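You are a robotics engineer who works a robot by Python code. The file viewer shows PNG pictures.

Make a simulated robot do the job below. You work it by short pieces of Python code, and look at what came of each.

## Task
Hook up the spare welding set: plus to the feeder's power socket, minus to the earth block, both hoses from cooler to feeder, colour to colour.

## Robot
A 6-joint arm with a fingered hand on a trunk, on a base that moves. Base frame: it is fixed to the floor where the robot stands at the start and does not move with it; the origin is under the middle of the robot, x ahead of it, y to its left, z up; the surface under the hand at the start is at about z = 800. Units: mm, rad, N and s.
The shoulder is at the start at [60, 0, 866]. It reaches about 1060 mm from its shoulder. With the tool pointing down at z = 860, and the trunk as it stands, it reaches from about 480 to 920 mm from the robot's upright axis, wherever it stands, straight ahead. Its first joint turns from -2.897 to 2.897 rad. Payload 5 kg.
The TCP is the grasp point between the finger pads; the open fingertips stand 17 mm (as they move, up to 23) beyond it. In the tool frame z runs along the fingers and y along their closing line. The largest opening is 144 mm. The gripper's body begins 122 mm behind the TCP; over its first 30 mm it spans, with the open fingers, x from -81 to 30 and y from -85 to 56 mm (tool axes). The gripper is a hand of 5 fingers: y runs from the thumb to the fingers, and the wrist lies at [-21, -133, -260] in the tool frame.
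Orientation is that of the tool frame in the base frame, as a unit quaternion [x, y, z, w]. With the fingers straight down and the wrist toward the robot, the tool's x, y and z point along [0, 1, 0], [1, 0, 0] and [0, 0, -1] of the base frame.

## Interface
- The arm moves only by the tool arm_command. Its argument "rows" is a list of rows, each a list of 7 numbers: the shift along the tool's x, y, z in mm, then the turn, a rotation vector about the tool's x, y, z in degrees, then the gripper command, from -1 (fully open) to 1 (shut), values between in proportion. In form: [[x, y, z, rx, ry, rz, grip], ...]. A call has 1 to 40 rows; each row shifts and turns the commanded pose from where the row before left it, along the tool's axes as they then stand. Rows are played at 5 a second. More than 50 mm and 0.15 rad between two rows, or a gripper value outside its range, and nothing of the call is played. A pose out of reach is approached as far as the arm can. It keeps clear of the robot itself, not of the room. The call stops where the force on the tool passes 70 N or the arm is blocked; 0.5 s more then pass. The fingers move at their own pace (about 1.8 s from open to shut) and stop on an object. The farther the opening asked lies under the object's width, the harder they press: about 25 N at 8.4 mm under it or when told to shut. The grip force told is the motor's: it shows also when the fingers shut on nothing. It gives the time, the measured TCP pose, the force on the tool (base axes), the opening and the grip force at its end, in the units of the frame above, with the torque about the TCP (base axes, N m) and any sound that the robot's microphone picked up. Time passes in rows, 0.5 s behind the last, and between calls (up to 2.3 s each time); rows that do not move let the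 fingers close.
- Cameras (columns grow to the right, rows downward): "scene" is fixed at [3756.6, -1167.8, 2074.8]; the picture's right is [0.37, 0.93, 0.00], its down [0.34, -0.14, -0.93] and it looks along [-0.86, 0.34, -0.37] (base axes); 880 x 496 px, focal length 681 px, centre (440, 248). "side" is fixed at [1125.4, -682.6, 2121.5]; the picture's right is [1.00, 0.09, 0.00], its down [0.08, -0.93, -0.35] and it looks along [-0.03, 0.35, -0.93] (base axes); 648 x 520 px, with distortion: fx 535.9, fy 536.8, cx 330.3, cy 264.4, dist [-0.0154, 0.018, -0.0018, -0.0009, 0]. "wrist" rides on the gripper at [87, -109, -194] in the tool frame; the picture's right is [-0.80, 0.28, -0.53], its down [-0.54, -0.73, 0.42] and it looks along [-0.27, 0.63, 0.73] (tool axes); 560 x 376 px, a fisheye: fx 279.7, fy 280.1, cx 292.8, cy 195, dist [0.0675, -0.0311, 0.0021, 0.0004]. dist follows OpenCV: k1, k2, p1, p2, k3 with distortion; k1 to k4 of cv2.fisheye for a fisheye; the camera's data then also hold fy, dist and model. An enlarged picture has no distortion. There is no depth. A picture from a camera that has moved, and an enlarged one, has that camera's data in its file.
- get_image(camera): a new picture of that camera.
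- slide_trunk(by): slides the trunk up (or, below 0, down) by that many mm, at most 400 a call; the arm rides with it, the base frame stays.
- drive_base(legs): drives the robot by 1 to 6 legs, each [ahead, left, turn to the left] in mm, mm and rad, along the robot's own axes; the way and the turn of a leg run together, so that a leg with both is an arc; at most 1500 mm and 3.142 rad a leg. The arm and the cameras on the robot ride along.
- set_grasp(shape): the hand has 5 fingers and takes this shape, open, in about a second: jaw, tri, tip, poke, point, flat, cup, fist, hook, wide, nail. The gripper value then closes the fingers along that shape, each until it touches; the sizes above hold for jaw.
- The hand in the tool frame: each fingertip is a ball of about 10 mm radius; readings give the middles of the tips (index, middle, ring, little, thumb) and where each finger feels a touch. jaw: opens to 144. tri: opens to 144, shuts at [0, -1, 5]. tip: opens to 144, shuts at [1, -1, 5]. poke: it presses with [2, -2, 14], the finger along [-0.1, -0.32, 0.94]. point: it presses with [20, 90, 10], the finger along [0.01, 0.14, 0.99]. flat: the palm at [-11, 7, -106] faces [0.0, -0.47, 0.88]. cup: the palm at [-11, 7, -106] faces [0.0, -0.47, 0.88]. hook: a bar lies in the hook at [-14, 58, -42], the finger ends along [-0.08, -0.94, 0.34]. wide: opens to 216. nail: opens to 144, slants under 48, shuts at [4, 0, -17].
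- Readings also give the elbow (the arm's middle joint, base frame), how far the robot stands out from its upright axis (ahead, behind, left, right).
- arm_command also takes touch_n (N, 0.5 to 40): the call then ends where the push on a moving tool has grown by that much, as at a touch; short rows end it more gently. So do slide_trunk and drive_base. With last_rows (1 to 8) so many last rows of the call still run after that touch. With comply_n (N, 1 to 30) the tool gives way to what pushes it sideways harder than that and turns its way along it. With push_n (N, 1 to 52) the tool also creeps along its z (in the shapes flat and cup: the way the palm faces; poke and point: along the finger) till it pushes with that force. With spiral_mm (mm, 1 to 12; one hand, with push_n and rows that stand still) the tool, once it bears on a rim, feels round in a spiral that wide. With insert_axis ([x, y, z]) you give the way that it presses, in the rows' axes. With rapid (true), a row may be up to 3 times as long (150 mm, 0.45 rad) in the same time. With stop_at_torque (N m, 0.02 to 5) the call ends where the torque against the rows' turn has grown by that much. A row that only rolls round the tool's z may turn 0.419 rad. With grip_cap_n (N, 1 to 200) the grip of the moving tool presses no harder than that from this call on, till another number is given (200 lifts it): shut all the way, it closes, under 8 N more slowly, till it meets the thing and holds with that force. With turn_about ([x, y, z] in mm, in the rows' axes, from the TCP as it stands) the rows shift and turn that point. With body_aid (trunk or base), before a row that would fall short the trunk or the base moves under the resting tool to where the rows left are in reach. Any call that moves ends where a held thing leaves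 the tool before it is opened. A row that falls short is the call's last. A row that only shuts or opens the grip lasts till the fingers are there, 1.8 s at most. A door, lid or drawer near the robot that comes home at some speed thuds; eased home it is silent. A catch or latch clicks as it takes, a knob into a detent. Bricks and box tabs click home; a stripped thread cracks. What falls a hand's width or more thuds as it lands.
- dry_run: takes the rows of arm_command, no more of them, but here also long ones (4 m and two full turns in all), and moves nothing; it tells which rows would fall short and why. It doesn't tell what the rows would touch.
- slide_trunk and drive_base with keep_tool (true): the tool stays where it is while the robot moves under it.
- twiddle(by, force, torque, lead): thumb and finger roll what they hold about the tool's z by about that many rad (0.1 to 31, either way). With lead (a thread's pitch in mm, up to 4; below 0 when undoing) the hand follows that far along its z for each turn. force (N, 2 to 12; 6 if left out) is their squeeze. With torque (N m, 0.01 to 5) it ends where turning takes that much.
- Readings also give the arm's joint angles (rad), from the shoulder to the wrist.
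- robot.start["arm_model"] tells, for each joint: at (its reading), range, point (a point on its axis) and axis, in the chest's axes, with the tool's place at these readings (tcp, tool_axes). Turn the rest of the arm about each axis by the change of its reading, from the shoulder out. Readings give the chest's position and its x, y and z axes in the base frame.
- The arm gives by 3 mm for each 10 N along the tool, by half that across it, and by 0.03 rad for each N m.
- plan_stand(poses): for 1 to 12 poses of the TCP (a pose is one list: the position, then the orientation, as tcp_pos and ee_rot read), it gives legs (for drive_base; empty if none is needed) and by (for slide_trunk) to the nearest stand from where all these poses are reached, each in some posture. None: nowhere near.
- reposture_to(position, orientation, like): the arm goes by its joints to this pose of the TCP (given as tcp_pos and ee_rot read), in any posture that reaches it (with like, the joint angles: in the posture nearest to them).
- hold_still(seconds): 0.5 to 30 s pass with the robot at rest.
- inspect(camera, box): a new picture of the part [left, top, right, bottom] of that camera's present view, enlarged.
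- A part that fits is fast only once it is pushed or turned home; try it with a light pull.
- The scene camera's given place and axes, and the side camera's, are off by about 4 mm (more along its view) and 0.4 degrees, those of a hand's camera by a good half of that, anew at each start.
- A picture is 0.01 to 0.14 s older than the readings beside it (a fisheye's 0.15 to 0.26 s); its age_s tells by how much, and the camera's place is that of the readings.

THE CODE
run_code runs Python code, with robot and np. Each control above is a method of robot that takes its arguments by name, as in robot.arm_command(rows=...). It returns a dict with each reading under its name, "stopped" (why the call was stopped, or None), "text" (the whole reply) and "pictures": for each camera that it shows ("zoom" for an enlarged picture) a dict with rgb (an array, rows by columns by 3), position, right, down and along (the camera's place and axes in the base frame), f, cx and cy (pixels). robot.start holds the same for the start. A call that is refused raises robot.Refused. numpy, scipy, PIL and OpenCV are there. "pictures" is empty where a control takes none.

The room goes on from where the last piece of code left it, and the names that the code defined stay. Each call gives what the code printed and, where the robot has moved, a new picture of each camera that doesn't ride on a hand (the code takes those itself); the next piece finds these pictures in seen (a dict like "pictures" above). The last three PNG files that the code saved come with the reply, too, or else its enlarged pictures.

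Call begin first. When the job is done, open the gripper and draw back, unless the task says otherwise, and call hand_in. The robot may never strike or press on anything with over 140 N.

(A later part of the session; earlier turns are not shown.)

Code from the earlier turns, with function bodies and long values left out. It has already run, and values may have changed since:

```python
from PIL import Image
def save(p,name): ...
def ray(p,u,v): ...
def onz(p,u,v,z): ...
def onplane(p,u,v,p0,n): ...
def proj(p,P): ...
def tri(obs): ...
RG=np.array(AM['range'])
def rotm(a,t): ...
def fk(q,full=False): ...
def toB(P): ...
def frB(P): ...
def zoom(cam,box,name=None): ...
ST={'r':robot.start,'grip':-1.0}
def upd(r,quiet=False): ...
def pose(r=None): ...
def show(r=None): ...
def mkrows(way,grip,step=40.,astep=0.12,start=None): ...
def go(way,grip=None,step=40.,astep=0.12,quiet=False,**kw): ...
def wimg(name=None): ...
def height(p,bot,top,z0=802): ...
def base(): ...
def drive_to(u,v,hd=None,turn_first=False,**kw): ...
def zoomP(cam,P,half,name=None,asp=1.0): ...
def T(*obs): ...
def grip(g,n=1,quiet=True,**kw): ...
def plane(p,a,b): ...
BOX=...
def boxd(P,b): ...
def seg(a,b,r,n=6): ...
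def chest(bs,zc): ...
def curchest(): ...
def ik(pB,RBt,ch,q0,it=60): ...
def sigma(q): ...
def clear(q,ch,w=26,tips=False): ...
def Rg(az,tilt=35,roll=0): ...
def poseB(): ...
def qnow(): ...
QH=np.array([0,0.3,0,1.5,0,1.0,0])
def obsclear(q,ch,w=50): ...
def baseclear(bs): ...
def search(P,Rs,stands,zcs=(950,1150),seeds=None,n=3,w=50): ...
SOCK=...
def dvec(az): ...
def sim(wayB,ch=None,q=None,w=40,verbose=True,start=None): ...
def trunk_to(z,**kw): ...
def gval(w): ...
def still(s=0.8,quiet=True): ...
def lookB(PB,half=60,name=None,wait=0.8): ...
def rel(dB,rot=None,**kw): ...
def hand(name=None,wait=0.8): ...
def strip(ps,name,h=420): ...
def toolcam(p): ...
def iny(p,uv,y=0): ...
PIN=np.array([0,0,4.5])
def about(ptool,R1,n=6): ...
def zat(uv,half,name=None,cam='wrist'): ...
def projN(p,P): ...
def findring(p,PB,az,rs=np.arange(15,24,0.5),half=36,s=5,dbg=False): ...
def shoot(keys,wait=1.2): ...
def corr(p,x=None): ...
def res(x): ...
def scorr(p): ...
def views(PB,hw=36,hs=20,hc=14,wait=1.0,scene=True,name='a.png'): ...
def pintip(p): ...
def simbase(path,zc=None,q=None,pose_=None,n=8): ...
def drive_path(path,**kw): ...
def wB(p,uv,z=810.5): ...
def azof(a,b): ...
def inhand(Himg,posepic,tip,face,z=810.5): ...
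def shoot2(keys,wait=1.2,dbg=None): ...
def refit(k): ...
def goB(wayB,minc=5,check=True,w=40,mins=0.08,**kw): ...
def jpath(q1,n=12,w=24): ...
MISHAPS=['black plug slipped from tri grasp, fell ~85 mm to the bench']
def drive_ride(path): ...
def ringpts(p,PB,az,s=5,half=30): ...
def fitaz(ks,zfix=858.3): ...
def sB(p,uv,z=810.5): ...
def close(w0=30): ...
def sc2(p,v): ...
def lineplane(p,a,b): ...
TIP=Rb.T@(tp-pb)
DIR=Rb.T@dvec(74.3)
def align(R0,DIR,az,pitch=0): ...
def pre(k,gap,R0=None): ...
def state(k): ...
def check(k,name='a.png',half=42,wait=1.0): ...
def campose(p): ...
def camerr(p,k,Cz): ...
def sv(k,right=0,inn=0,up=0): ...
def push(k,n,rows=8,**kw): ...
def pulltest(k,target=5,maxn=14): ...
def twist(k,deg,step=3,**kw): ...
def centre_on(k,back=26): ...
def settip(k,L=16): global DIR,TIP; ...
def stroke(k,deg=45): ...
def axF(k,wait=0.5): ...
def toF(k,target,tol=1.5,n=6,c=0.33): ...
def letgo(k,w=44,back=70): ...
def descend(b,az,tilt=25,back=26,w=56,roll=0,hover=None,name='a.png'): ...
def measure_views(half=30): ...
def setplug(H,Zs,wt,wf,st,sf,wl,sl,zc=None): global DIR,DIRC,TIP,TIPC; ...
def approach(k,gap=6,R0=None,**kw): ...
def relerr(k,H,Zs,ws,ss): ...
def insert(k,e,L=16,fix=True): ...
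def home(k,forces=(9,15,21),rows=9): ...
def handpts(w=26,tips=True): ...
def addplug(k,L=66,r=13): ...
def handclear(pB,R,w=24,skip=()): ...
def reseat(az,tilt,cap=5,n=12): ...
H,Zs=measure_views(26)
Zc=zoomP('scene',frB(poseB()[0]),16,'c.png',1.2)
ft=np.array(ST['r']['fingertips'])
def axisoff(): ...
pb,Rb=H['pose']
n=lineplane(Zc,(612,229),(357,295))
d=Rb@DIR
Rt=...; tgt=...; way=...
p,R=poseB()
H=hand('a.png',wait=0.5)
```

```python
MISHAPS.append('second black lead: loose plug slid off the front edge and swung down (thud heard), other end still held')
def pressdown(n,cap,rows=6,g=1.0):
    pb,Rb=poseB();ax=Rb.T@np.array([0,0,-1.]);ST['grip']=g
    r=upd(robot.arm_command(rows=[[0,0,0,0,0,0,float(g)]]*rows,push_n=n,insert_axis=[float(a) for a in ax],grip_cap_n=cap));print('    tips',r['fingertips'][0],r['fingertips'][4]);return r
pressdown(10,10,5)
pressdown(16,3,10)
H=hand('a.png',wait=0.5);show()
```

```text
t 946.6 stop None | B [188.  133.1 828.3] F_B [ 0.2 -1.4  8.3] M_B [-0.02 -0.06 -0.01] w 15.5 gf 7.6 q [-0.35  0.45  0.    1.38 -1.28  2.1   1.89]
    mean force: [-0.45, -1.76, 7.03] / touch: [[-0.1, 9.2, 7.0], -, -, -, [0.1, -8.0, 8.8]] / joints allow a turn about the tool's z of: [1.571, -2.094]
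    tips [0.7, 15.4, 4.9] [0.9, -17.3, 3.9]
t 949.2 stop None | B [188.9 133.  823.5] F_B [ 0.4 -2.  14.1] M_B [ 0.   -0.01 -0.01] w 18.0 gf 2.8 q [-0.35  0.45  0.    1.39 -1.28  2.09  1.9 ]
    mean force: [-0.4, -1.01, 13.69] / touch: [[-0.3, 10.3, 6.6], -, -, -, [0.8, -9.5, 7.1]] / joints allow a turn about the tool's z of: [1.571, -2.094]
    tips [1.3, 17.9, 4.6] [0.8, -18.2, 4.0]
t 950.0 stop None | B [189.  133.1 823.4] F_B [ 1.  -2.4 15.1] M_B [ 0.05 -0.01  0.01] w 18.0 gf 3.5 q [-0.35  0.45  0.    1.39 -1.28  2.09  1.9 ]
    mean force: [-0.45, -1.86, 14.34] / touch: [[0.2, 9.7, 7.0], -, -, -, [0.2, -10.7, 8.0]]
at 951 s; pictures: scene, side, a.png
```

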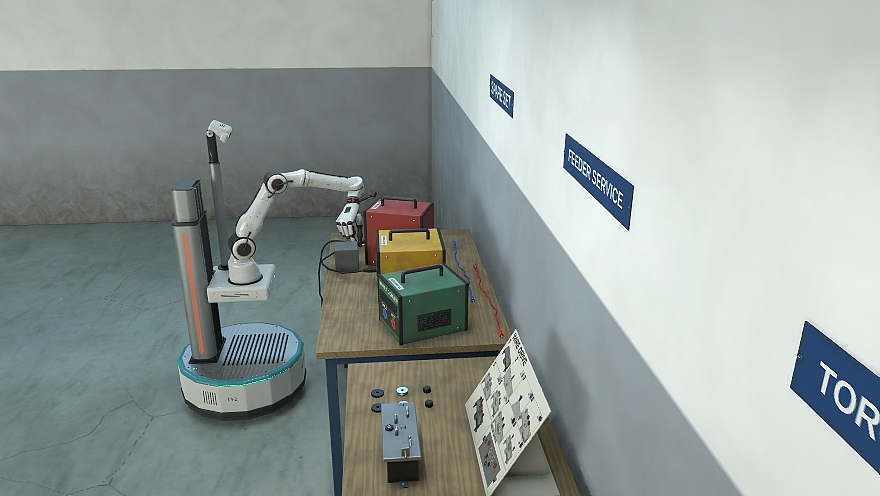

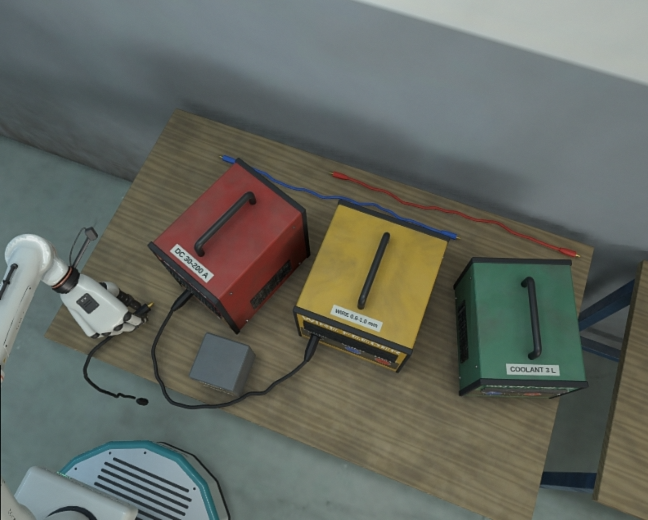

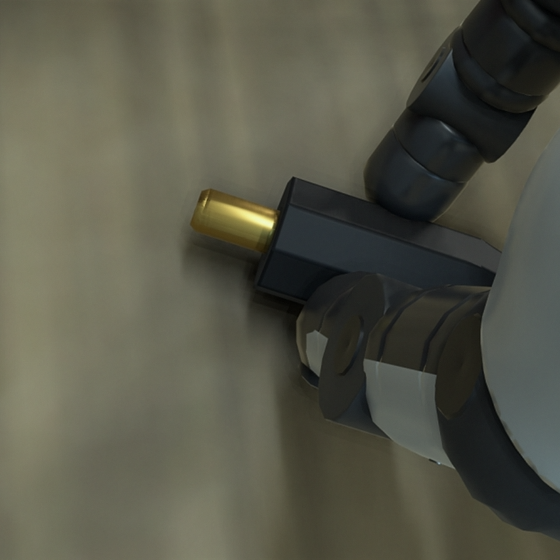

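```python
for cap in (2,1.5):
    r=pressdown(20,cap,10)
    if poseB()[0][2]<817.8: break
H=hand('a.png',wait=0.5);show()
```

```text
t 955.8 stop None | B [189.6 132.3 817.4] F_B [ 1.  -2.4 18.8] M_B [-0.18 -0.22 -0.04] w 17.2 gf 2.2 q [-0.35  0.46  0.    1.4  -1.27  2.08  1.92]
    mean force: [-0.1, -0.41, 16.83] / touch: [[-5.6, 18.8, 14.8], -, -, -, [-4.1, -17.0, 11.6]] / joints allow a turn about the tool's z of: [1.571, -2.094]
    tips [1.4, 20.0, 6.1] [0.5, -20.2, 4.0]
t 956.6 stop None | B [189.5 132.4 817.4] F_B [ 1.4 -2.5 18.8] M_B [-0.17 -0.14  0.  ] w 17.0 gf 1.7 q [-0.35  0.46  0.    1.4  -1.27  2.08  1.92]
    mean force: [0.57, -1.78, 19.62] / touch: [[-5.7, 19.5, 15.2], -, -, -, [-3.9, -17.4, 11.2]]
at 957 s; pictures: scene, side, a.png
```

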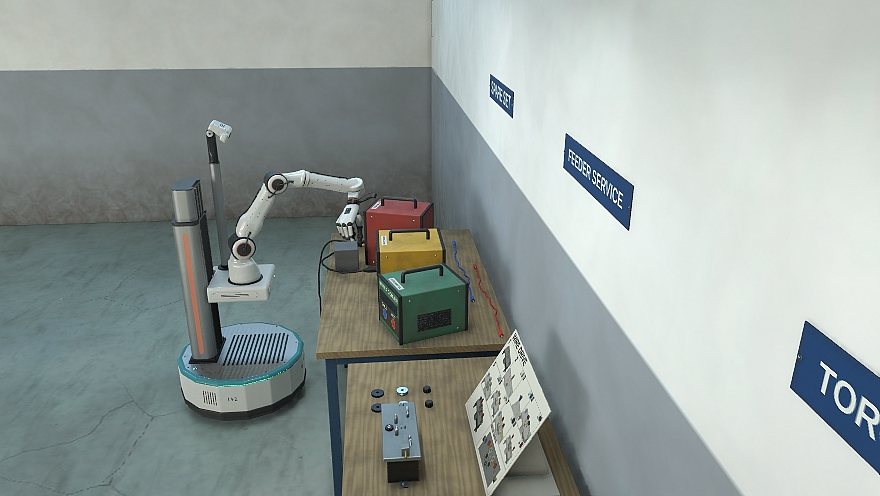

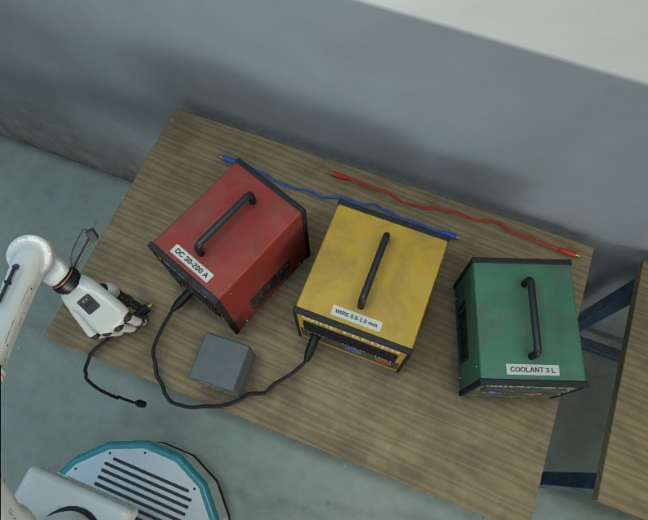

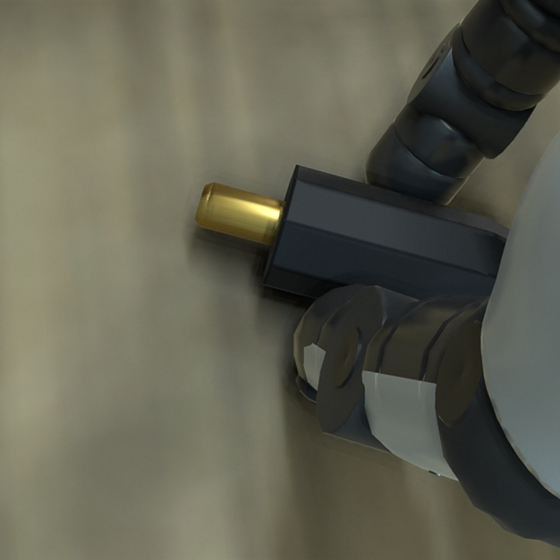

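```python
pressdown(10,12,3)
pressdown(4,200,4)
rel([0,0,3],quiet=True);grip(1,2,quiet=False)
H0=hand(wait=0.5)
p,R=poseB()
goB([(p+[0,0,30],Rg(60,22)),([170,70,1000],Rg(75,50))],step=20,astep=0.07,w=24,minc=-5)
trunk_to(1170)
goB([([150,80,1590],Rg(85,62))],step=15,astep=0.07,w=24)
H1=hand(wait=0.5);show();strip([H0,H1],'a.png')
```

```text
t 961.1 stop None | B [188.8 133.4 817.5] F_B [ 0.4 -1.2 10.1] M_B [-0.    0.08  0.02] w 17.1 gf 12.3 q [-0.35  0.46  0.    1.4  -1.26  2.07  1.92]
    mean force: [-0.78, -0.72, 10.84] / touch: [[-0.2, 12.3, 5.7], -, -, -, [-2.5, -14.7, 8.9]] / joints allow a turn about the tool's z of: [1.571, -2.094]
    tips [1.6, 19.1, 5.8] [0.7, -19.1, 4.3]
t 962.4 stop None | B [188.7 133.2 817.4] F_B [-0.2 -0.1  3.9] M_B [ 0.02 -0.03  0.06] w 16.9 gf 24.8 q [-0.35  0.46  0.    1.4  -1.27  2.08  1.91]
    mean force: [-0.7, 0.13, 4.82] / touch: [[-1.1, 13.4, 6.2], -, -, -, [-0.3, -10.6, 4.5]] / joints allow a turn about the tool's z of: [1.571, -2.094]
    tips [1.6, 19.1, 5.8] [0.1, -18.1, 4.0]
t 963.9 stop None | B [188.  133.7 819.1] F_B [-0.3 -2.  -0.2] M_B [-0.06  0.02  0.02] w 16.9 gf 25.1 q [-0.35  0.46  0.    1.39 -1.27  2.09  1.9 ]
    mean force: [-0.59, -1.28, -0.11] / touch: [[0.1, 13.1, 4.8], -, -, -, [1.4, -9.7, 3.5]] / joints allow a turn about the tool's z of: [1.571, -2.094]
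sim: err 0.000 smin 0.29 jump 0.09 [(44, 'bench'), (166, 'red')] [-0.64 -0.1   0.    1.88 -1.63  1.9   2.3 ]
t 967.8 stop None | B [ 170.9   68.4 1001.4] F_B [ 0.6 -0.2 -1.4] M_B [ 0.1  -0.02  0.01] w 16.9 gf 25.2 q [-0.64 -0.1   0.    1.88 -1.63  1.9   2.3 ]
    touch: [[0.2, 12.7, 4.4], -, -, -, [1.5, -10.0, 3.6]] / joints allow a turn about the tool's z of: [1.222, -1.222]
t 972.5 stop None | B [ 170.7   68.4 1330.8] F_B [-1.1 -1.3 -1.9] M_B [ 0.08  0.   -0.03] w 16.6 gf 24.9 q [-0.64 -0.1   0.    1.88 -1.64  1.9   2.3 ]
    touch: [[0.5, 11.4, 5.7], -, -, -, [2.2, -10.4, 4.5]]
   chest 1168.0
sim: err 0.000 smin 0.30 jump 0.08 [(342, 'red'), (492, 'red')] [-0.69 -0.12  0.    1.36 -1.83  1.98  1.85]
t 977.3 stop None | B [ 150.5   81.  1590.7] F_B [-0.1  0.2 -1.7] M_B [ 0.08 -0.02 -0.01] w 16.5 gf 25.3 q [-0.69 -0.13  0.    1.37 -1.83  1.97  1.85]
    touch: [[0.0, 12.5, 6.2], -, -, -, [1.0, -10.2, 4.2]] / joints allow a turn about the tool's z of: [1.92, -1.745]
t 978.1 stop None | B [ 150.4   81.  1590.7] F_B [-0.6 -0.4 -1.1] M_B [ 0.09 -0.01 -0.01] w 16.5 gf 24.7 q [-0.69 -0.13  0.    1.37 -1.83  1.97  1.85]
    mean force: [-0.15, -0.39, -1.94] / touch: [[-0.5, 11.9, 6.2], -, -, -, [1.1, -10.2, 3.9]]
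at 979 s; pictures: scene, side, a.png
```

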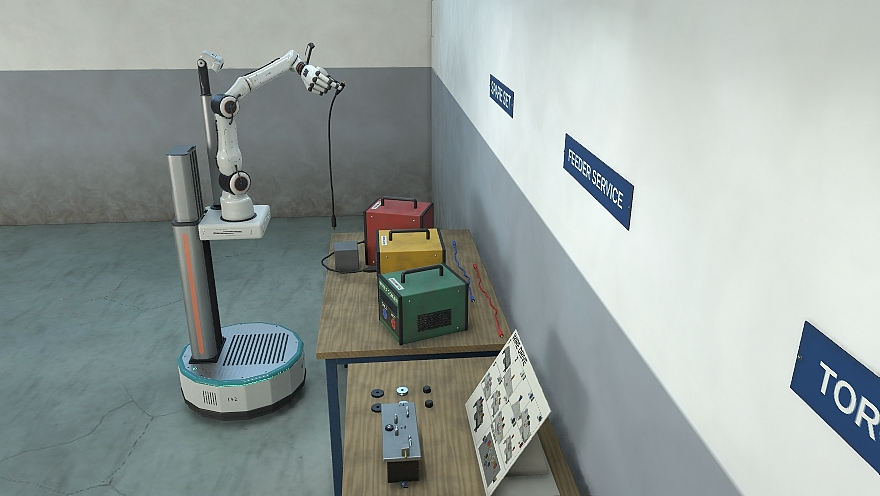

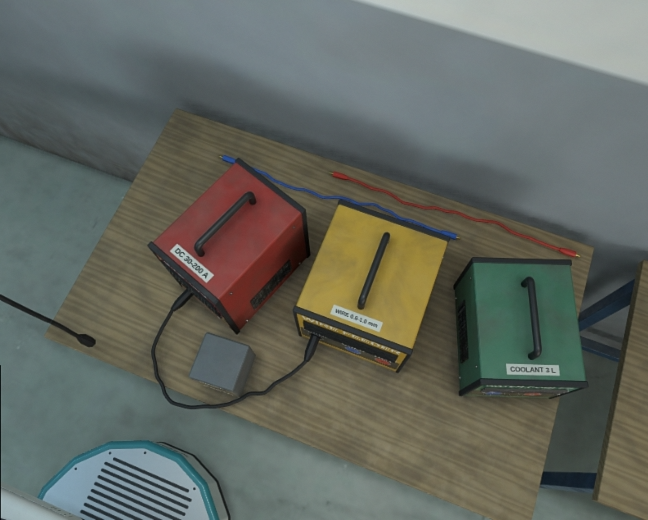

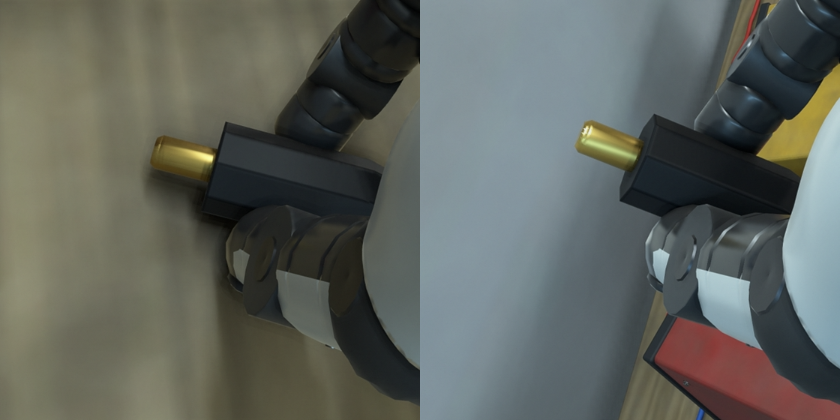

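```python
goB([([75,165,1580],Rg(92,62))],step=10,astep=0.06,w=24)
still(5)
goB([([75,165,1525],Rg(92,62))],step=6,astep=0.06,w=24,quiet=True)
goB([([140,180,1470],Rg(92,60)),([215,250,1385],Rg(95,55))],step=10,astep=0.06,w=24)
still(1)
```

```text
sim: err 0.000 smin 0.26 jump 0.07 [(505, 'redH'), (494, 'earth')] [-0.67  0.11  0.    1.14 -1.7   1.8   1.88]
t 982.3 stop None | B [  74.7  164.4 1578.2] F_B [ 0.6 -0.2 -1.1] M_B [0.07 0.04 0.  ] w 16.6 gf 25.0 q [-0.68  0.1   0.    1.16 -1.7   1.8   1.89]
    touch: [[0.3, 12.7, 4.4], -, -, -, [0.4, -9.9, 3.6]] / joints allow a turn about the tool's z of: [0.698, -1.745]
sim: err 0.000 smin 0.32 jump 0.08 [(262, 'redH'), (405, 'red')] [-0.28  0.04  0.    1.63 -1.37  1.13  2.22]
t 995.8 stop None | B [ 217.4  249.7 1385.8] F_B [ 0.7  0.1 -0.7] M_B [0.01 0.01 0.  ] w 16.3 gf 24.8 q [-0.28  0.04  0.    1.64 -1.38  1.13  2.22]
    touch: [[0.4, 13.4, 4.6], -, -, -, [0.9, -10.0, 4.2]] / joints allow a turn about the tool's z of: [2.269, -1.222]
at 997 s; pictures: scene, side
```

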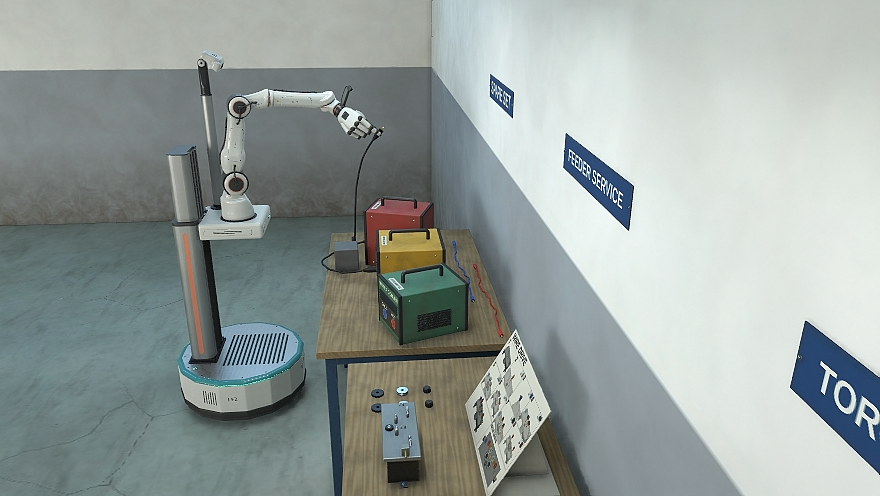

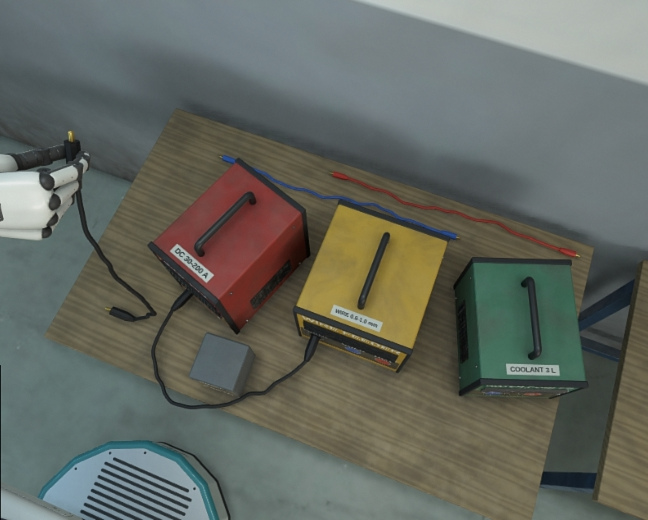

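```python
goB([([190,360,1300],Rg(98,50))],step=12,astep=0.06,w=24)
path=[[20,-410,75],[-200,-310,60],[-350,-150,50],[-375,-40,50]]
q,em,bc=simbase(path,zc=1000);assert em<0.01 and bc>10
trunk_to(1000,keep_tool=True)
drive_path(path,keep_tool=True)
goB([([160,520,1130],Rg(100,35))],step=15,astep=0.06,w=24)
trunk_to(840,keep_tool=True)
goB([([130,620,950],Rg(100,15))],step=15,astep=0.06,w=24)
H=hand('a.png')
```

```text
sim: err 0.000 smin 0.29 jump 0.07 [(186, 'redH'), (313, 'red')] [-0.25  0.39  0.    1.34 -1.3   1.06  2.16]
t 999.8 stop None | B [ 188.7  361.6 1300.7] F_B [ 0.4 -0.2 -0.2] M_B [ 0.04 -0.03  0.  ] w 16.3 gf 25.0 q [-0.26  0.39  0.    1.35 -1.31  1.06  2.18]
    touch: [[0.7, 13.2, 3.9], -, -, -, [1.5, -10.5, 3.9]] / joints allow a turn about the tool's z of: [1.047, -1.222]
simbase err 0.000 s 0.21 jump 0.52 baseclear 60 [ 0.58 -0.    0.    1.43  0.42  1.06 -0.02]
t 1002.8 stop None | B [ 188.4  363.3 1301.5] F_B [-0.1  0.2  0.8] M_B [ 0.02 -0.03 -0.06] w 16.3 gf 24.7 q [-0.26  0.48  0.    0.8  -1.21  1.4   1.65]
    touch: [[-0.8, 12.6, 6.1], -, -, -, [1.0, -10.6, 3.8]]
   chest 1003.4
t 1010.2 stop None | B [ 188.   361.9 1301.4] F_B [-0.4  0.1 -0.8] M_B [ 0.   -0.01  0.  ] w 16.3 gf 24.3 q [-0.16  0.14  0.    1.27 -0.88  1.01  1.57]
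    touch: [[0.5, 13.6, 6.3], -, -, -, [1.3, -10.1, 3.6]]
   base [  24.1 -411.9   75.5]
t 1018.3 stop None | B [ 187.8  362.3 1301.2] F_B [-0.3  0.4 -0.4] M_B [0.   0.   0.01] w 16.3 gf 25.1 q [ 0.06  0.08  0.    1.35 -0.28  0.8   0.98]
    touch: [[0.0, 12.9, 5.6], -, -, -, [0.3, -9.8, 3.5]]
   base [-200.5 -309.6   60. ]
t 1024.8 stop None | B [ 188.5  361.5 1300.9] F_B [ 1.1 -0.5  0.5] M_B [ 0.05 -0.03  0.03] w 16.0 gf 24.8 q [0.33 0.06 0.   1.36 0.24 0.91 0.3 ]
    touch: [[1.3, 13.3, 5.7], -, -, -, [0.4, -8.7, 3.8]]
   base [-348.3 -146.8   49.6]
t 1028.0 stop None | B [ 188.1  361.9 1301.9] F_B [-0.3  0.1 -0.5] M_B [ 0.01 -0.05  0.01] w 16.5 gf 24.8 q [ 0.58  0.01  0.    1.42  0.41  1.07 -0.02]
    touch: [[1.3, 13.0, 5.1], -, -, -, [2.4, -9.1, 3.7]]
   base [-380.1  -44.9   50.2]
sim: err 0.000 smin 0.26 jump 0.07 [(102, 'red'), (229, 'red')] [ 0.18  0.18  0.    1.52 -0.    0.69  0.45]
t 1031.7 stop None | B [ 162.   519.5 1128.2] F_B [ 0.9 -1.4  0.3] M_B [-0.07 -0.04  0.07] w 15.8 gf 25.4 q [ 0.18  0.19  0.    1.51 -0.01  0.7   0.45]
    touch: [[0.4, 13.7, 6.1], -, -, -, [1.1, -8.7, 4.0]] / joints allow a turn about the tool's z of: [1.222, -0.175]
t 1034.6 stop None | B [ 160.5  518.6 1129.6] F_B [ 0.3 -0.5 -0.6] M_B [-0.11 -0.05  0.04] w 16.2 gf 24.9 q [ 0.18  0.28  0.    0.98 -0.22  1.22  0.38]
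    touch: [[0.6, 13.8, 4.8], -, -, -, [0.7, -9.1, 4.2]]
   chest 839.5
sim: err 0.000 smin 0.23 jump 0.06 [(97, 'red'), (219, 'red')] [-0.09  0.52  0.    0.98 -0.67  1.21  0.62]
t 1038.2 stop None | B [131.1 621.2 948.8] F_B [-0.9  1.  -0.3] M_B [ 0.02 -0.04  0.  ] w 16.6 gf 25.2 q [-0.09  0.52  0.    0.98 -0.66  1.2   0.62]
    touch: [[3.1, 13.0, 5.5], -, -, -, [3.0, -9.5, 4.4]] / joints allow a turn about the tool's z of: [0.524, -1.571]
at 1039 s; pictures: scene, side, a.png
```

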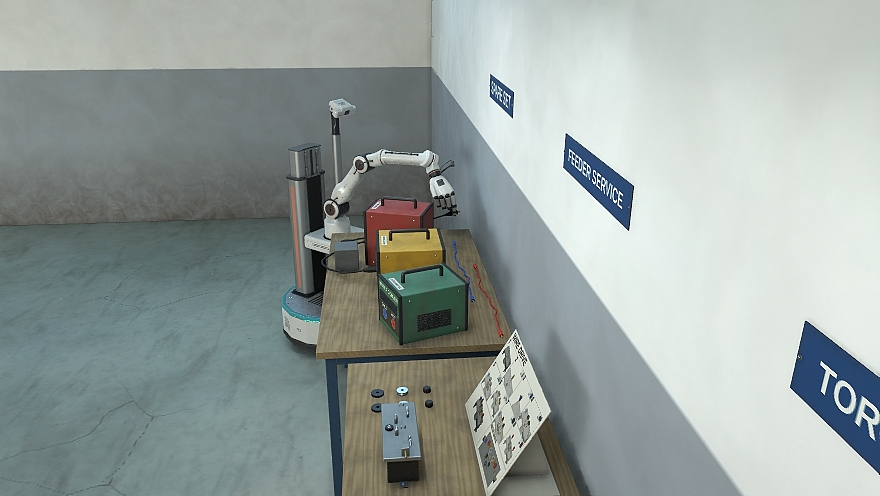

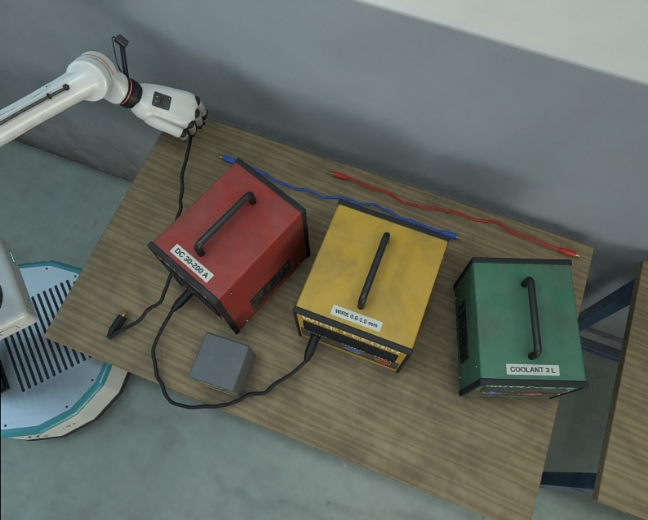

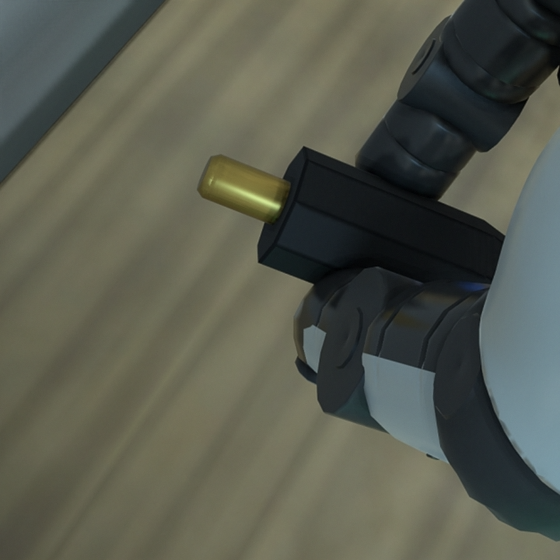

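```python
goB([([70,680,950],Rg(100,12)),([50,715,930],Rg(98,10)),([50,712,840],Rg(97,6))],step=8,astep=0.06,w=24)
still(1)
Zs=zoom('side',[70,270,190,366],'a.png')
```

```text
sim: err 0.000 smin 0.08 jump 0.17 [(24, 'wall'), (101, 'wall')] [-0.31  0.81  0.    0.75 -0.95  1.42  0.79]
t 1043.2 stop stopped in row 19: the force on the tool passed its limit at 118 N (the readings are from after the stop); the commanded pose is now the measured one | B [ 49.  717.5 931.8] F_B [-0.6  0.3 -1.3] M_B [ 0.06 -0.    0.  ] w 16.6 gf 24.9 q [-0.29  0.83  0.    0.52 -0.92  1.57  0.62]
    touch: [[1.9, 13.4, 5.2], -, -, -, [1.1, -9.7, 4.3]] / joints allow a turn about the tool's z of: [0.0, -1.571] / stops so far: 1, the hardest at 118 N / stopped in row 19: the force on the tool passed its limit at 118 N (the readings are from after the stop); the commanded pose is now the measured one
at 1044 s; hardest force stop 118 N; pictures: scene, side, a.png
```

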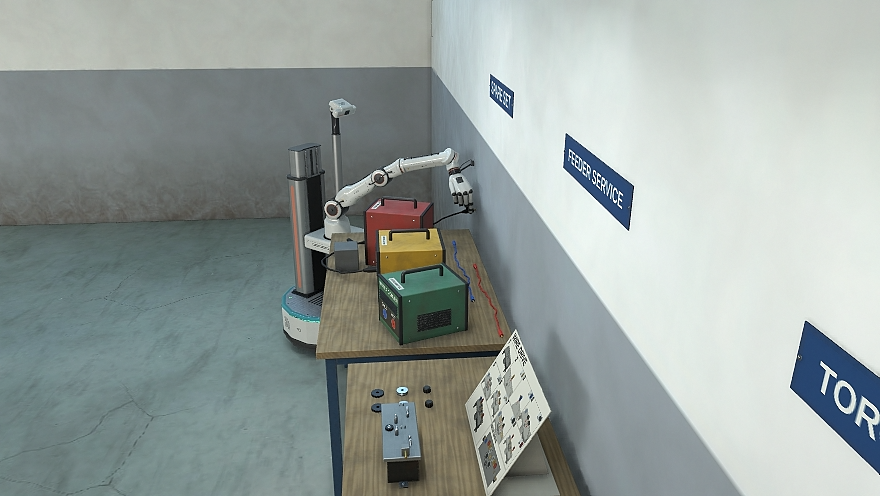

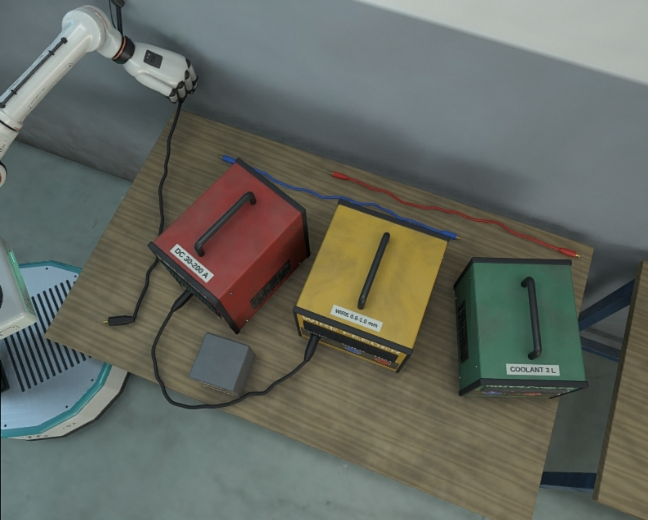

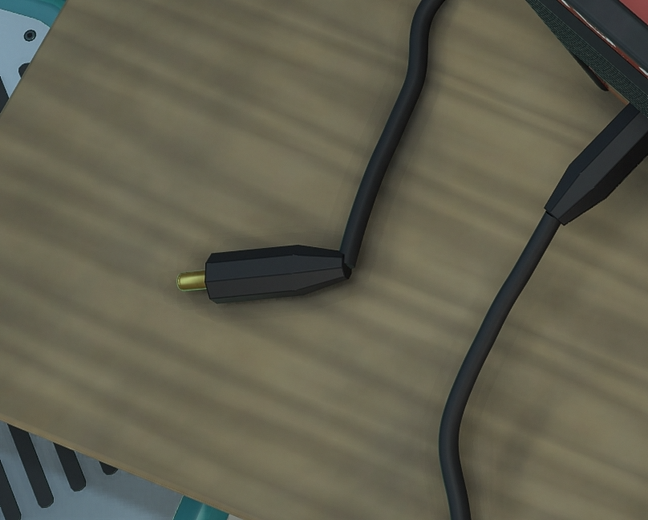

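```python
MISHAPS.append('hand (camera) bumped the wall, force stop at 118 N')
pb,Rb=poseB();print('camera at',pb+Rb@np.array([87,-109,-194]))
BOX['wall']=((600,1258),0,3000,500,0,3000)
goB([([52,692,930],Rg(98,18))],step=8,astep=0.06,check=False)
still();Ww=wimg('a.png')
goB([([52,690,835],Rg(97,16))],step=10,astep=0.06,w=24,touch_n=6)
goB([([52,690,815],Rg(97,16))],step=2,touch_n=2.5,check=False)
grip(gval(44),2,quiet=False)
p,R=poseB()
goB([(p+[0,-5,50],R),([70,560,1050],Rg(110,20))],w=44,step=20,minc=-5)
still();Zs=zoom('side',[70,270,190,366],'b.png')
```

```text
camera at [ -66.532  750.3   1138.548]
t 1045.6 stop None | B [ 51.6 690.1 928.7] F_B [ 0.   0.3 -0.4] M_B [ 0.04  0.01 -0.05] w 16.6 gf 25.0 q [-0.25  0.56  0.    0.98 -0.78  1.22  0.88]
    touch: [[2.1, 13.2, 5.9], -, -, -, [0.8, -9.8, 4.4]] / joints allow a turn about the tool's z of: [0.349, -1.92] / stops so far: 1, the hardest at 118 N
sim: err 0.000 smin 0.24 jump 0.06 [(29, 'wall'), (105, 'wall')] [-0.26  0.58  0.    1.18 -0.81  1.03  1.07]
t 1050.9 stop None | B [ 52.9 690.6 835.2] F_B [-0.3 -0.2 -0.5] M_B [-0.01  0.02  0.01] w 16.6 gf 25.0 q [-0.26  0.57  0.    1.18 -0.81  1.01  1.08]
    touch: [[1.4, 13.5, 4.5], -, -, -, [1.4, -10.4, 4.2]] / joints allow a turn about the tool's z of: [0.524, -0.524] / stops so far: 1, the hardest at 118 N
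t 1053.8 stop stopped in row 11: the force on the tool changed by as much as was asked; the commanded pose now lies on the row's line, as far along as the tool got | B [ 51.7 689.6 816.6] F_B [-0.2 -0.6  1.1] M_B [-0.06  0.02 -0.02] w 16.7 gf 25.4 q [-0.26  0.59  0.    1.19 -0.81  1.    1.09]
    touch: [[2.0, 13.5, 5.6], -, -, -, [1.2, -8.3, 3.8]] / joints allow a turn about the tool's z of: [0.698, -0.524] / stops so far: 1, the hardest at 118 N / stopped in row 11: the force on the tool changed by as much as was asked; the commanded pose now lies on the row's line, as far along as the tool got
t 1056.3 stop None | B [ 51.4 691.8 818.9] F_B [0.2 0.8 2.8] M_B [-0.01 -0.01 -0.01] w 44.3 gf 0.0 q [-0.26  0.59  0.    1.2  -0.81  1.    1.09]
    mean force: [0.16, 0.06, 1.24] / touch: [[-8.3, 36.0, 17.3], -, -, -, [-8.0, -39.2, 16.5]] / joints allow a turn about the tool's z of: [0.698, -0.524] / stops so far: 1, the hardest at 118 N
sim: err 0.000 smin 0.26 jump 0.09 [(30, 'wall'), (106, 'wall')] [-0.03  0.24  0.    1.15 -0.43  1.22  0.36]
t 1059.8 stop None | B [  71.6  556.9 1047.2] F_B [-1.   0.2 -0.3] M_B [-0.03  0.02  0.03] w 43.0 gf 0.0 q [-0.02  0.23  0.    1.16 -0.43  1.22  0.35]
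    joints allow a turn about the tool's z of: [0.698, -1.745] / stops so far: 1, the hardest at 118 N
at 1061 s; pictures: scene, side, a.png, b.png
```

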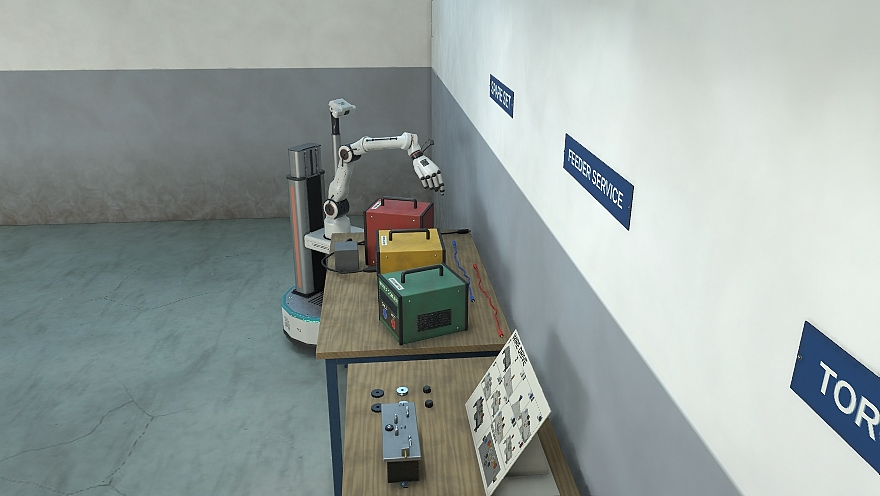

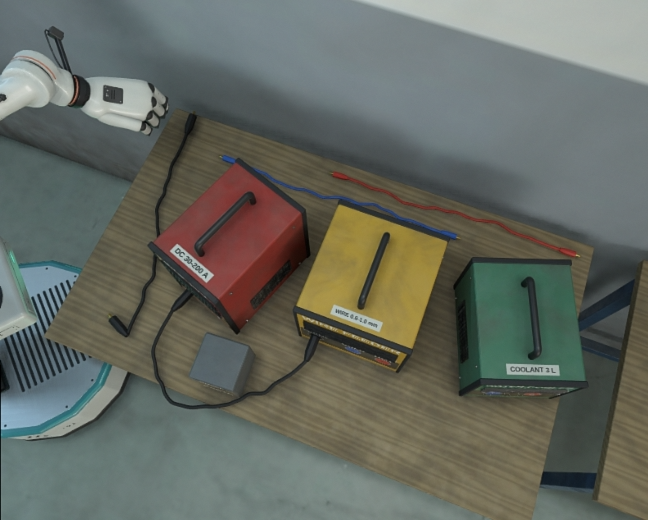

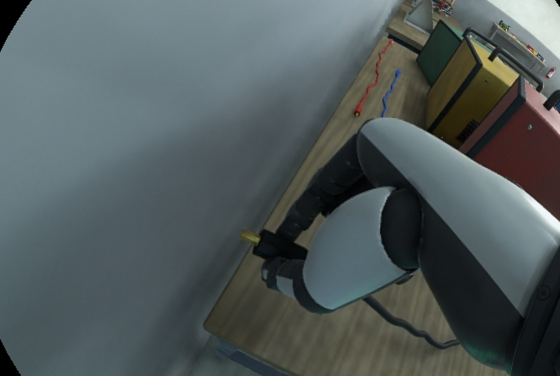

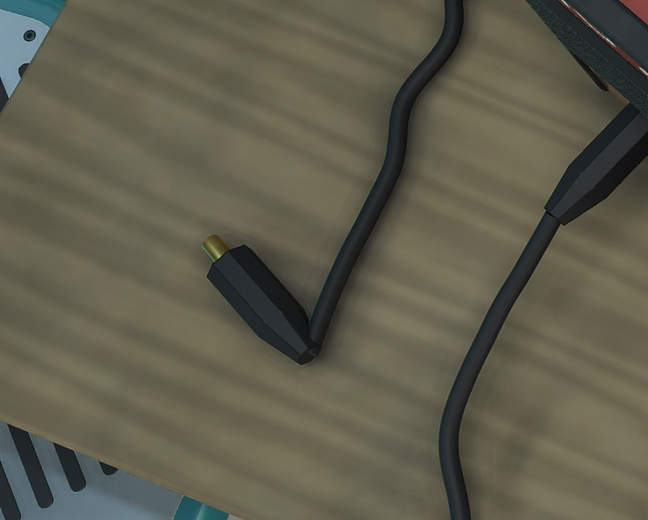

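```python
print(poseB()); print(base()); print(qnow(), curchest())
```

```text
(array([  71.071,  557.003, 1047.3  ]), array([[-0.317,  0.941, -0.121],
       [ 0.884,  0.339,  0.321],
       [ 0.343, -0.005, -0.939]]))
[-380.129  -44.908   50.189]
[-0.021  0.236  0.     1.157 -0.428  1.22   0.354] (array([-375.791,  -41.169,  840.8  ]), array([[ 0.64 , -0.768,  0.   ],
       [ 0.768,  0.64 ,  0.001],
       [-0.001, -0.   ,  1.   ]]))
at 1061 s; pictures: none, as the robot has not moved
```

```python
still(0.5)
S0=zoom('side',[0,0,648,520],'a.png')
Sc=robot.get_image(camera='scene')['pictures']['scene'];Image.fromarray(Sc['rgb']).save('b.png')
Zs=zoom('side',[20,40,320,380],'c.png')
```

```text
at 1061 s; pictures: scene, side, a.png, b.png, c.png
```

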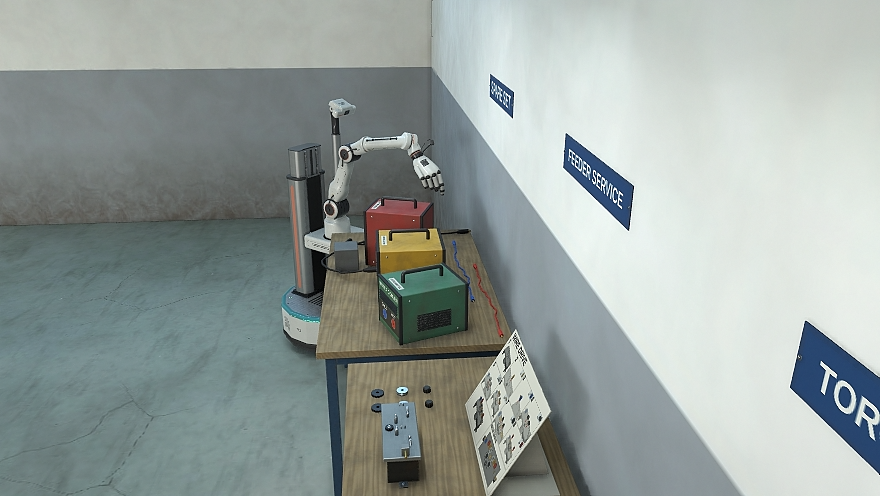

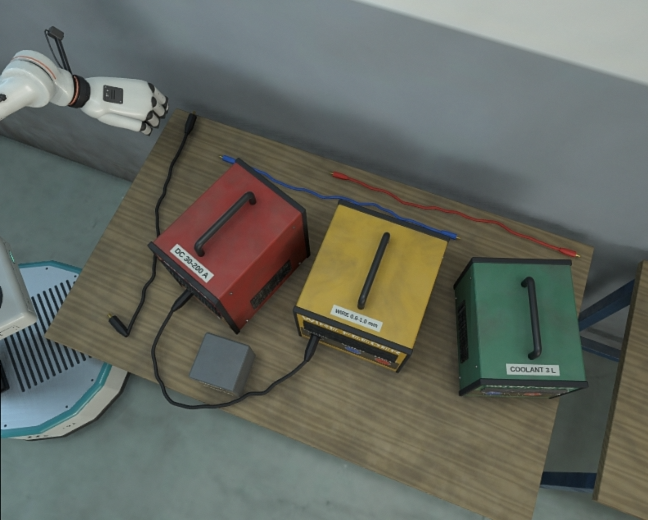

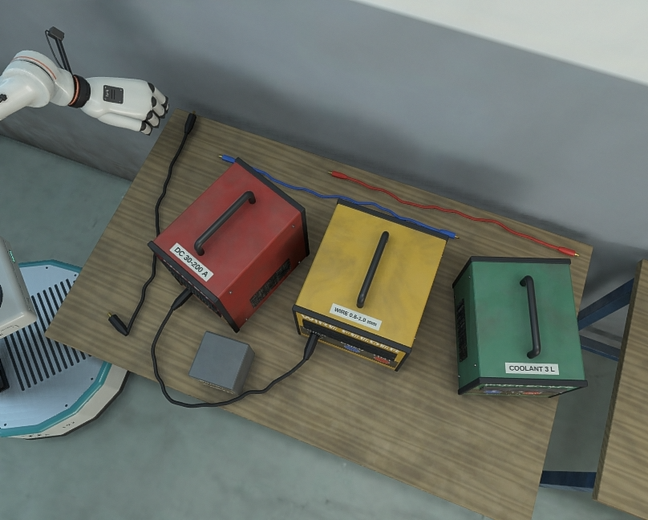

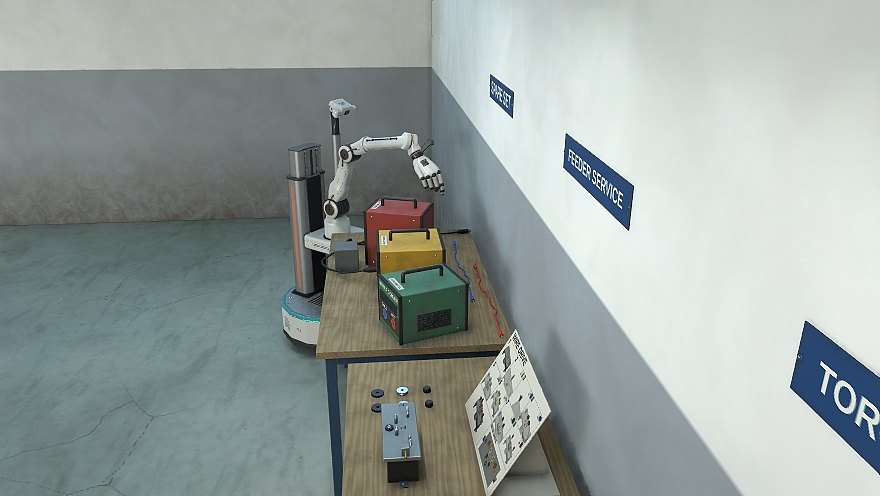

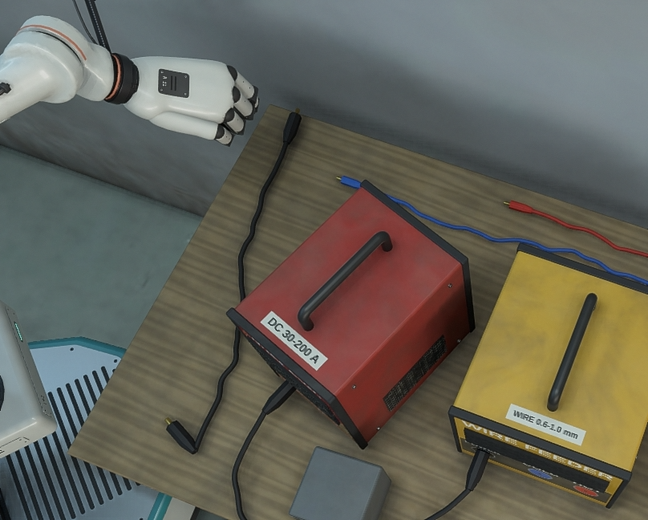

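```python
Zs=zoom('side',[70,270,190,366],'a.png')
tp=sB(Zs,(209,240));fc=sB(Zs,(226,261));tl=sB(Zs,(311,356));print(tp,fc,tl,azof(tp,tl))
print(RG)
for bs in [(150,-500,85),(250,-500,85),(100,-480,80),(200,-560,85)]:
    ch=chest(bs,840)
    for nm,P,R in [('pick',(135,85,818),Rg(148,22)),('hov',(135,85,950),Rg(148,22)),('minus',np.array(SOCK['minus'][0])-dvec(71.1)*26,Rg(71.1,22,-33))]:
        q,e=ik(np.array(P,float),R,ch,QH,80);print(bs,nm,q.round(2),round(e,4),round(sigma(q),2),clear(q,ch,26))
```

```text
[116.049 102.295 810.5  ] [128.532  96.264 810.5  ] [187.68   70.708 810.5  ] 156.20381233702062
[[-2.862  2.862]
 [-1.466  2.059]
 [ 0.     0.   ]
 [ 0.035  2.566]
 [-2.862  2.862]
 [-2.862  2.862]
 [-3.002  3.002]]
(150, -500, 85) pick [-0.06 -0.21  0.    2.23 -0.24  0.45  0.65] 0.0 0.15 [(28, 'bench'), (155, 'bench')]
(150, -500, 85) hov [-0.06 -0.28  0.    1.97 -0.3   0.84  0.48] 0.0 0.26 [(122, 'red'), (242, 'red')]
(150, -500, 85) minus [-0.16  0.47  0.    1.59 -1.84  1.82  1.82] 0.0 0.36 [(-1, 'earth'), (69, 'red')]
(250, -500, 85) pick [-0.34 -0.18  0.    2.2  -0.68  0.55  1.21] 0.0 0.19 [(28, 'bench'), (155, 'bench')]
(250, -500, 85) hov [-0.34 -0.25  0.    1.94 -0.58  0.9   0.86] 0.0 0.28 [(122, 'red'), (242, 'red')]
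(250, -500, 85) minus [-0.33  0.51  0.    1.52 -1.87  2.03  1.74] 0.0 0.33 [(-1, 'earth'), (69, 'red')]
(100, -480, 80) pick [-0.02 -0.26  0.    2.27 -0.01  0.45  0.33] 0.0 0.15 [(28, 'bench'), (155, 'bench')]
(100, -480, 80) hov [-0.02 -0.33  0.    2.   -0.16  0.85  0.28] 0.0 0.25 [(122, 'red'), (242, 'red')]
(100, -480, 80) minus [-0.17  0.41  0.    1.67 -1.83  1.72  1.87] 0.0 0.38 [(-1, 'earth'), (69, 'red')]
(200, -560, 85) pick [-0.19 -0.04  0.    2.06 -0.46  0.48  0.93] 0.0 0.17 [(28, 'bench'), (155, 'bench')]
(200, -560, 85) hov [-0.19 -0.11  0.    1.81 -0.42  0.85  0.67] 0.0 0.28 [(122, 'red'), (242, 'red')]
(200, -560, 85) minus [-0.23  0.65  0.    1.3  -1.87  1.95  1.68] 0.0 0.3 [(-1, 'earth'), (69, 'red')]
at 1061 s; pictures: a.png
```

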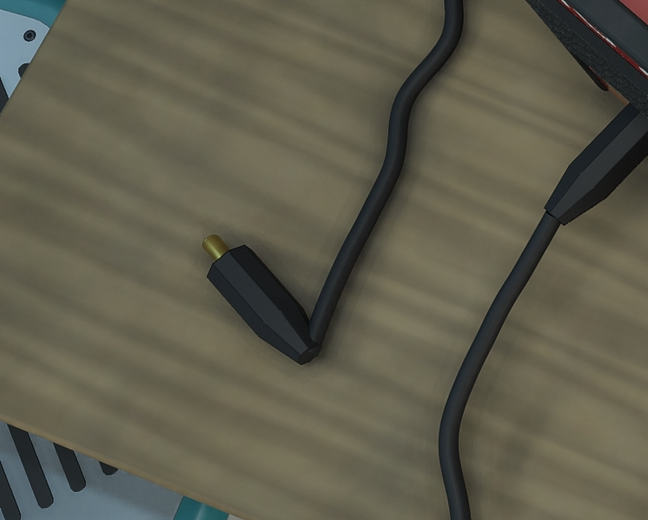

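```python
k='minus';az=SOCK[k][1]
for tilt in (8,12,16,20,24):
    for roll in (-15,-20,-25,-30,-35):
        R=Rg(az,tilt,roll);out=[]
        for back,w in ((24,24),(24,36),(46,24)):
            c=np.array(SOCK[k][0])-dvec(az)*back;P=c-R@PIN
            out.append(handclear(P,R,w)[:2])
        print(tilt,roll,out)
```

```text
8 -15 [[(-12, 'red'), (-3, 'earth')], [(-12, 'red'), (-3, 'earth')], [(-12, 'earth'), (-12, 'red')]]
8 -20 [[(-1, 'earth'), (1, 'red')], [(-1, 'earth'), (1, 'red')], [(-10, 'earth'), (2, 'red')]]
8 -25 [[(1, 'red'), (2, 'earth')], [(1, 'red'), (2, 'earth')], [(-7, 'earth'), (16, 'p_plus')]]
8 -30 [[(1, 'red'), (6, 'earth')], [(1, 'red'), (5, 'p_plus')], [(-4, 'earth'), (11, 'p_plus')]]
8 -35 [[(1, 'red'), (6, 'p_plus')], [(0, 'p_plus'), (1, 'red')], [(0, 'earth'), (6, 'p_plus')]]
12 -15 [[(-11, 'red'), (-6, 'earth')], [(-11, 'red'), (-6, 'earth')], [(-13, 'earth'), (-11, 'red')]]
12 -20 [[(-3, 'earth'), (4, 'red')], [(-3, 'earth'), (4, 'red')], [(-10, 'earth'), (4, 'red')]]
12 -25 [[(0, 'earth'), (8, 'red')], [(0, 'earth'), (8, 'red')], [(-7, 'earth'), (16, 'p_plus')]]
12 -30 [[(4, 'earth'), (8, 'red')], [(4, 'earth'), (5, 'p_plus')], [(-4, 'earth'), (11, 'p_plus')]]
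12 -35 [[(6, 'p_plus'), (8, 'earth')], [(1, 'p_plus'), (8, 'earth')], [(0, 'earth'), (6, 'p_plus')]]
16 -15 [[(-10, 'red'), (-8, 'earth')], [(-10, 'red'), (-8, 'earth')], [(-12, 'earth'), (-6, 'red')]]
16 -20 [[(-5, 'earth'), (5, 'red')], [(-5, 'earth'), (5, 'red')], [(-9, 'earth'), (7, 'red')]]
16 -25 [[(-2, 'earth'), (12, 'red')], [(-2, 'earth'), (10, 'p_plus')], [(-6, 'earth'), (15, 'p_plus')]]
16 -30 [[(2, 'earth'), (11, 'p_plus')], [(2, 'earth'), (5, 'p_plus')], [(-3, 'earth'), (11, 'p_plus')]]
16 -35 [[(7, 'earth'), (7, 'p_plus')], [(1, 'p_plus'), (7, 'earth')], [(0, 'earth'), (7, 'p_plus')]]
20 -15 [[(-10, 'earth'), (-9, 'red')], [(-10, 'earth'), (-9, 'red')], [(-11, 'earth'), (7, 'red')]]
20 -20 [[(-8, 'earth'), (5, 'red')], [(-8, 'earth'), (5, 'red')], [(-9, 'earth'), (16, 'red')]]
20 -25 [[(-4, 'earth'), (13, 'red')], [(-4, 'earth'), (9, 'p_plus')], [(-6, 'earth'), (15, 'p_plus')]]
20 -30 [[(0, 'earth'), (11, 'p_plus')], [(0, 'earth'), (5, 'p_plus')], [(-3, 'earth'), (11, 'p_plus')]]
20 -35 [[(5, 'earth'), (7, 'p_plus')], [(1, 'p_plus'), (5, 'earth')], [(0, 'earth'), (7, 'p_plus')]]
24 -15 [[(-13, 'earth'), (1, 'red')], [(-13, 'earth'), (1, 'red')], [(-11, 'earth'), (21, 'red')]]
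24 -20 [[(-10, 'earth'), (11, 'red')], [(-10, 'earth'), (11, 'red')], [(-8, 'earth'), (20, 'p_plus')]]
24 -25 [[(-6, 'earth'), (15, 'p_plus')], [(-6, 'earth'), (9, 'p_plus')], [(-6, 'earth'), (15, 'p_plus')]]
24 -30 [[(-1, 'earth'), (11, 'p_plus')], [(-1, 'earth'), (5, 'p_plus')], [(-3, 'earth'), (11, 'p_plus')]]
24 -35 [[(3, 'earth'), (6, 'p_plus')], [(2, 'p_plus'), (3, 'earth')], [(1, 'earth'), (7, 'p_plus')]]
at 1061 s; pictures: none, as the robot has not moved
```

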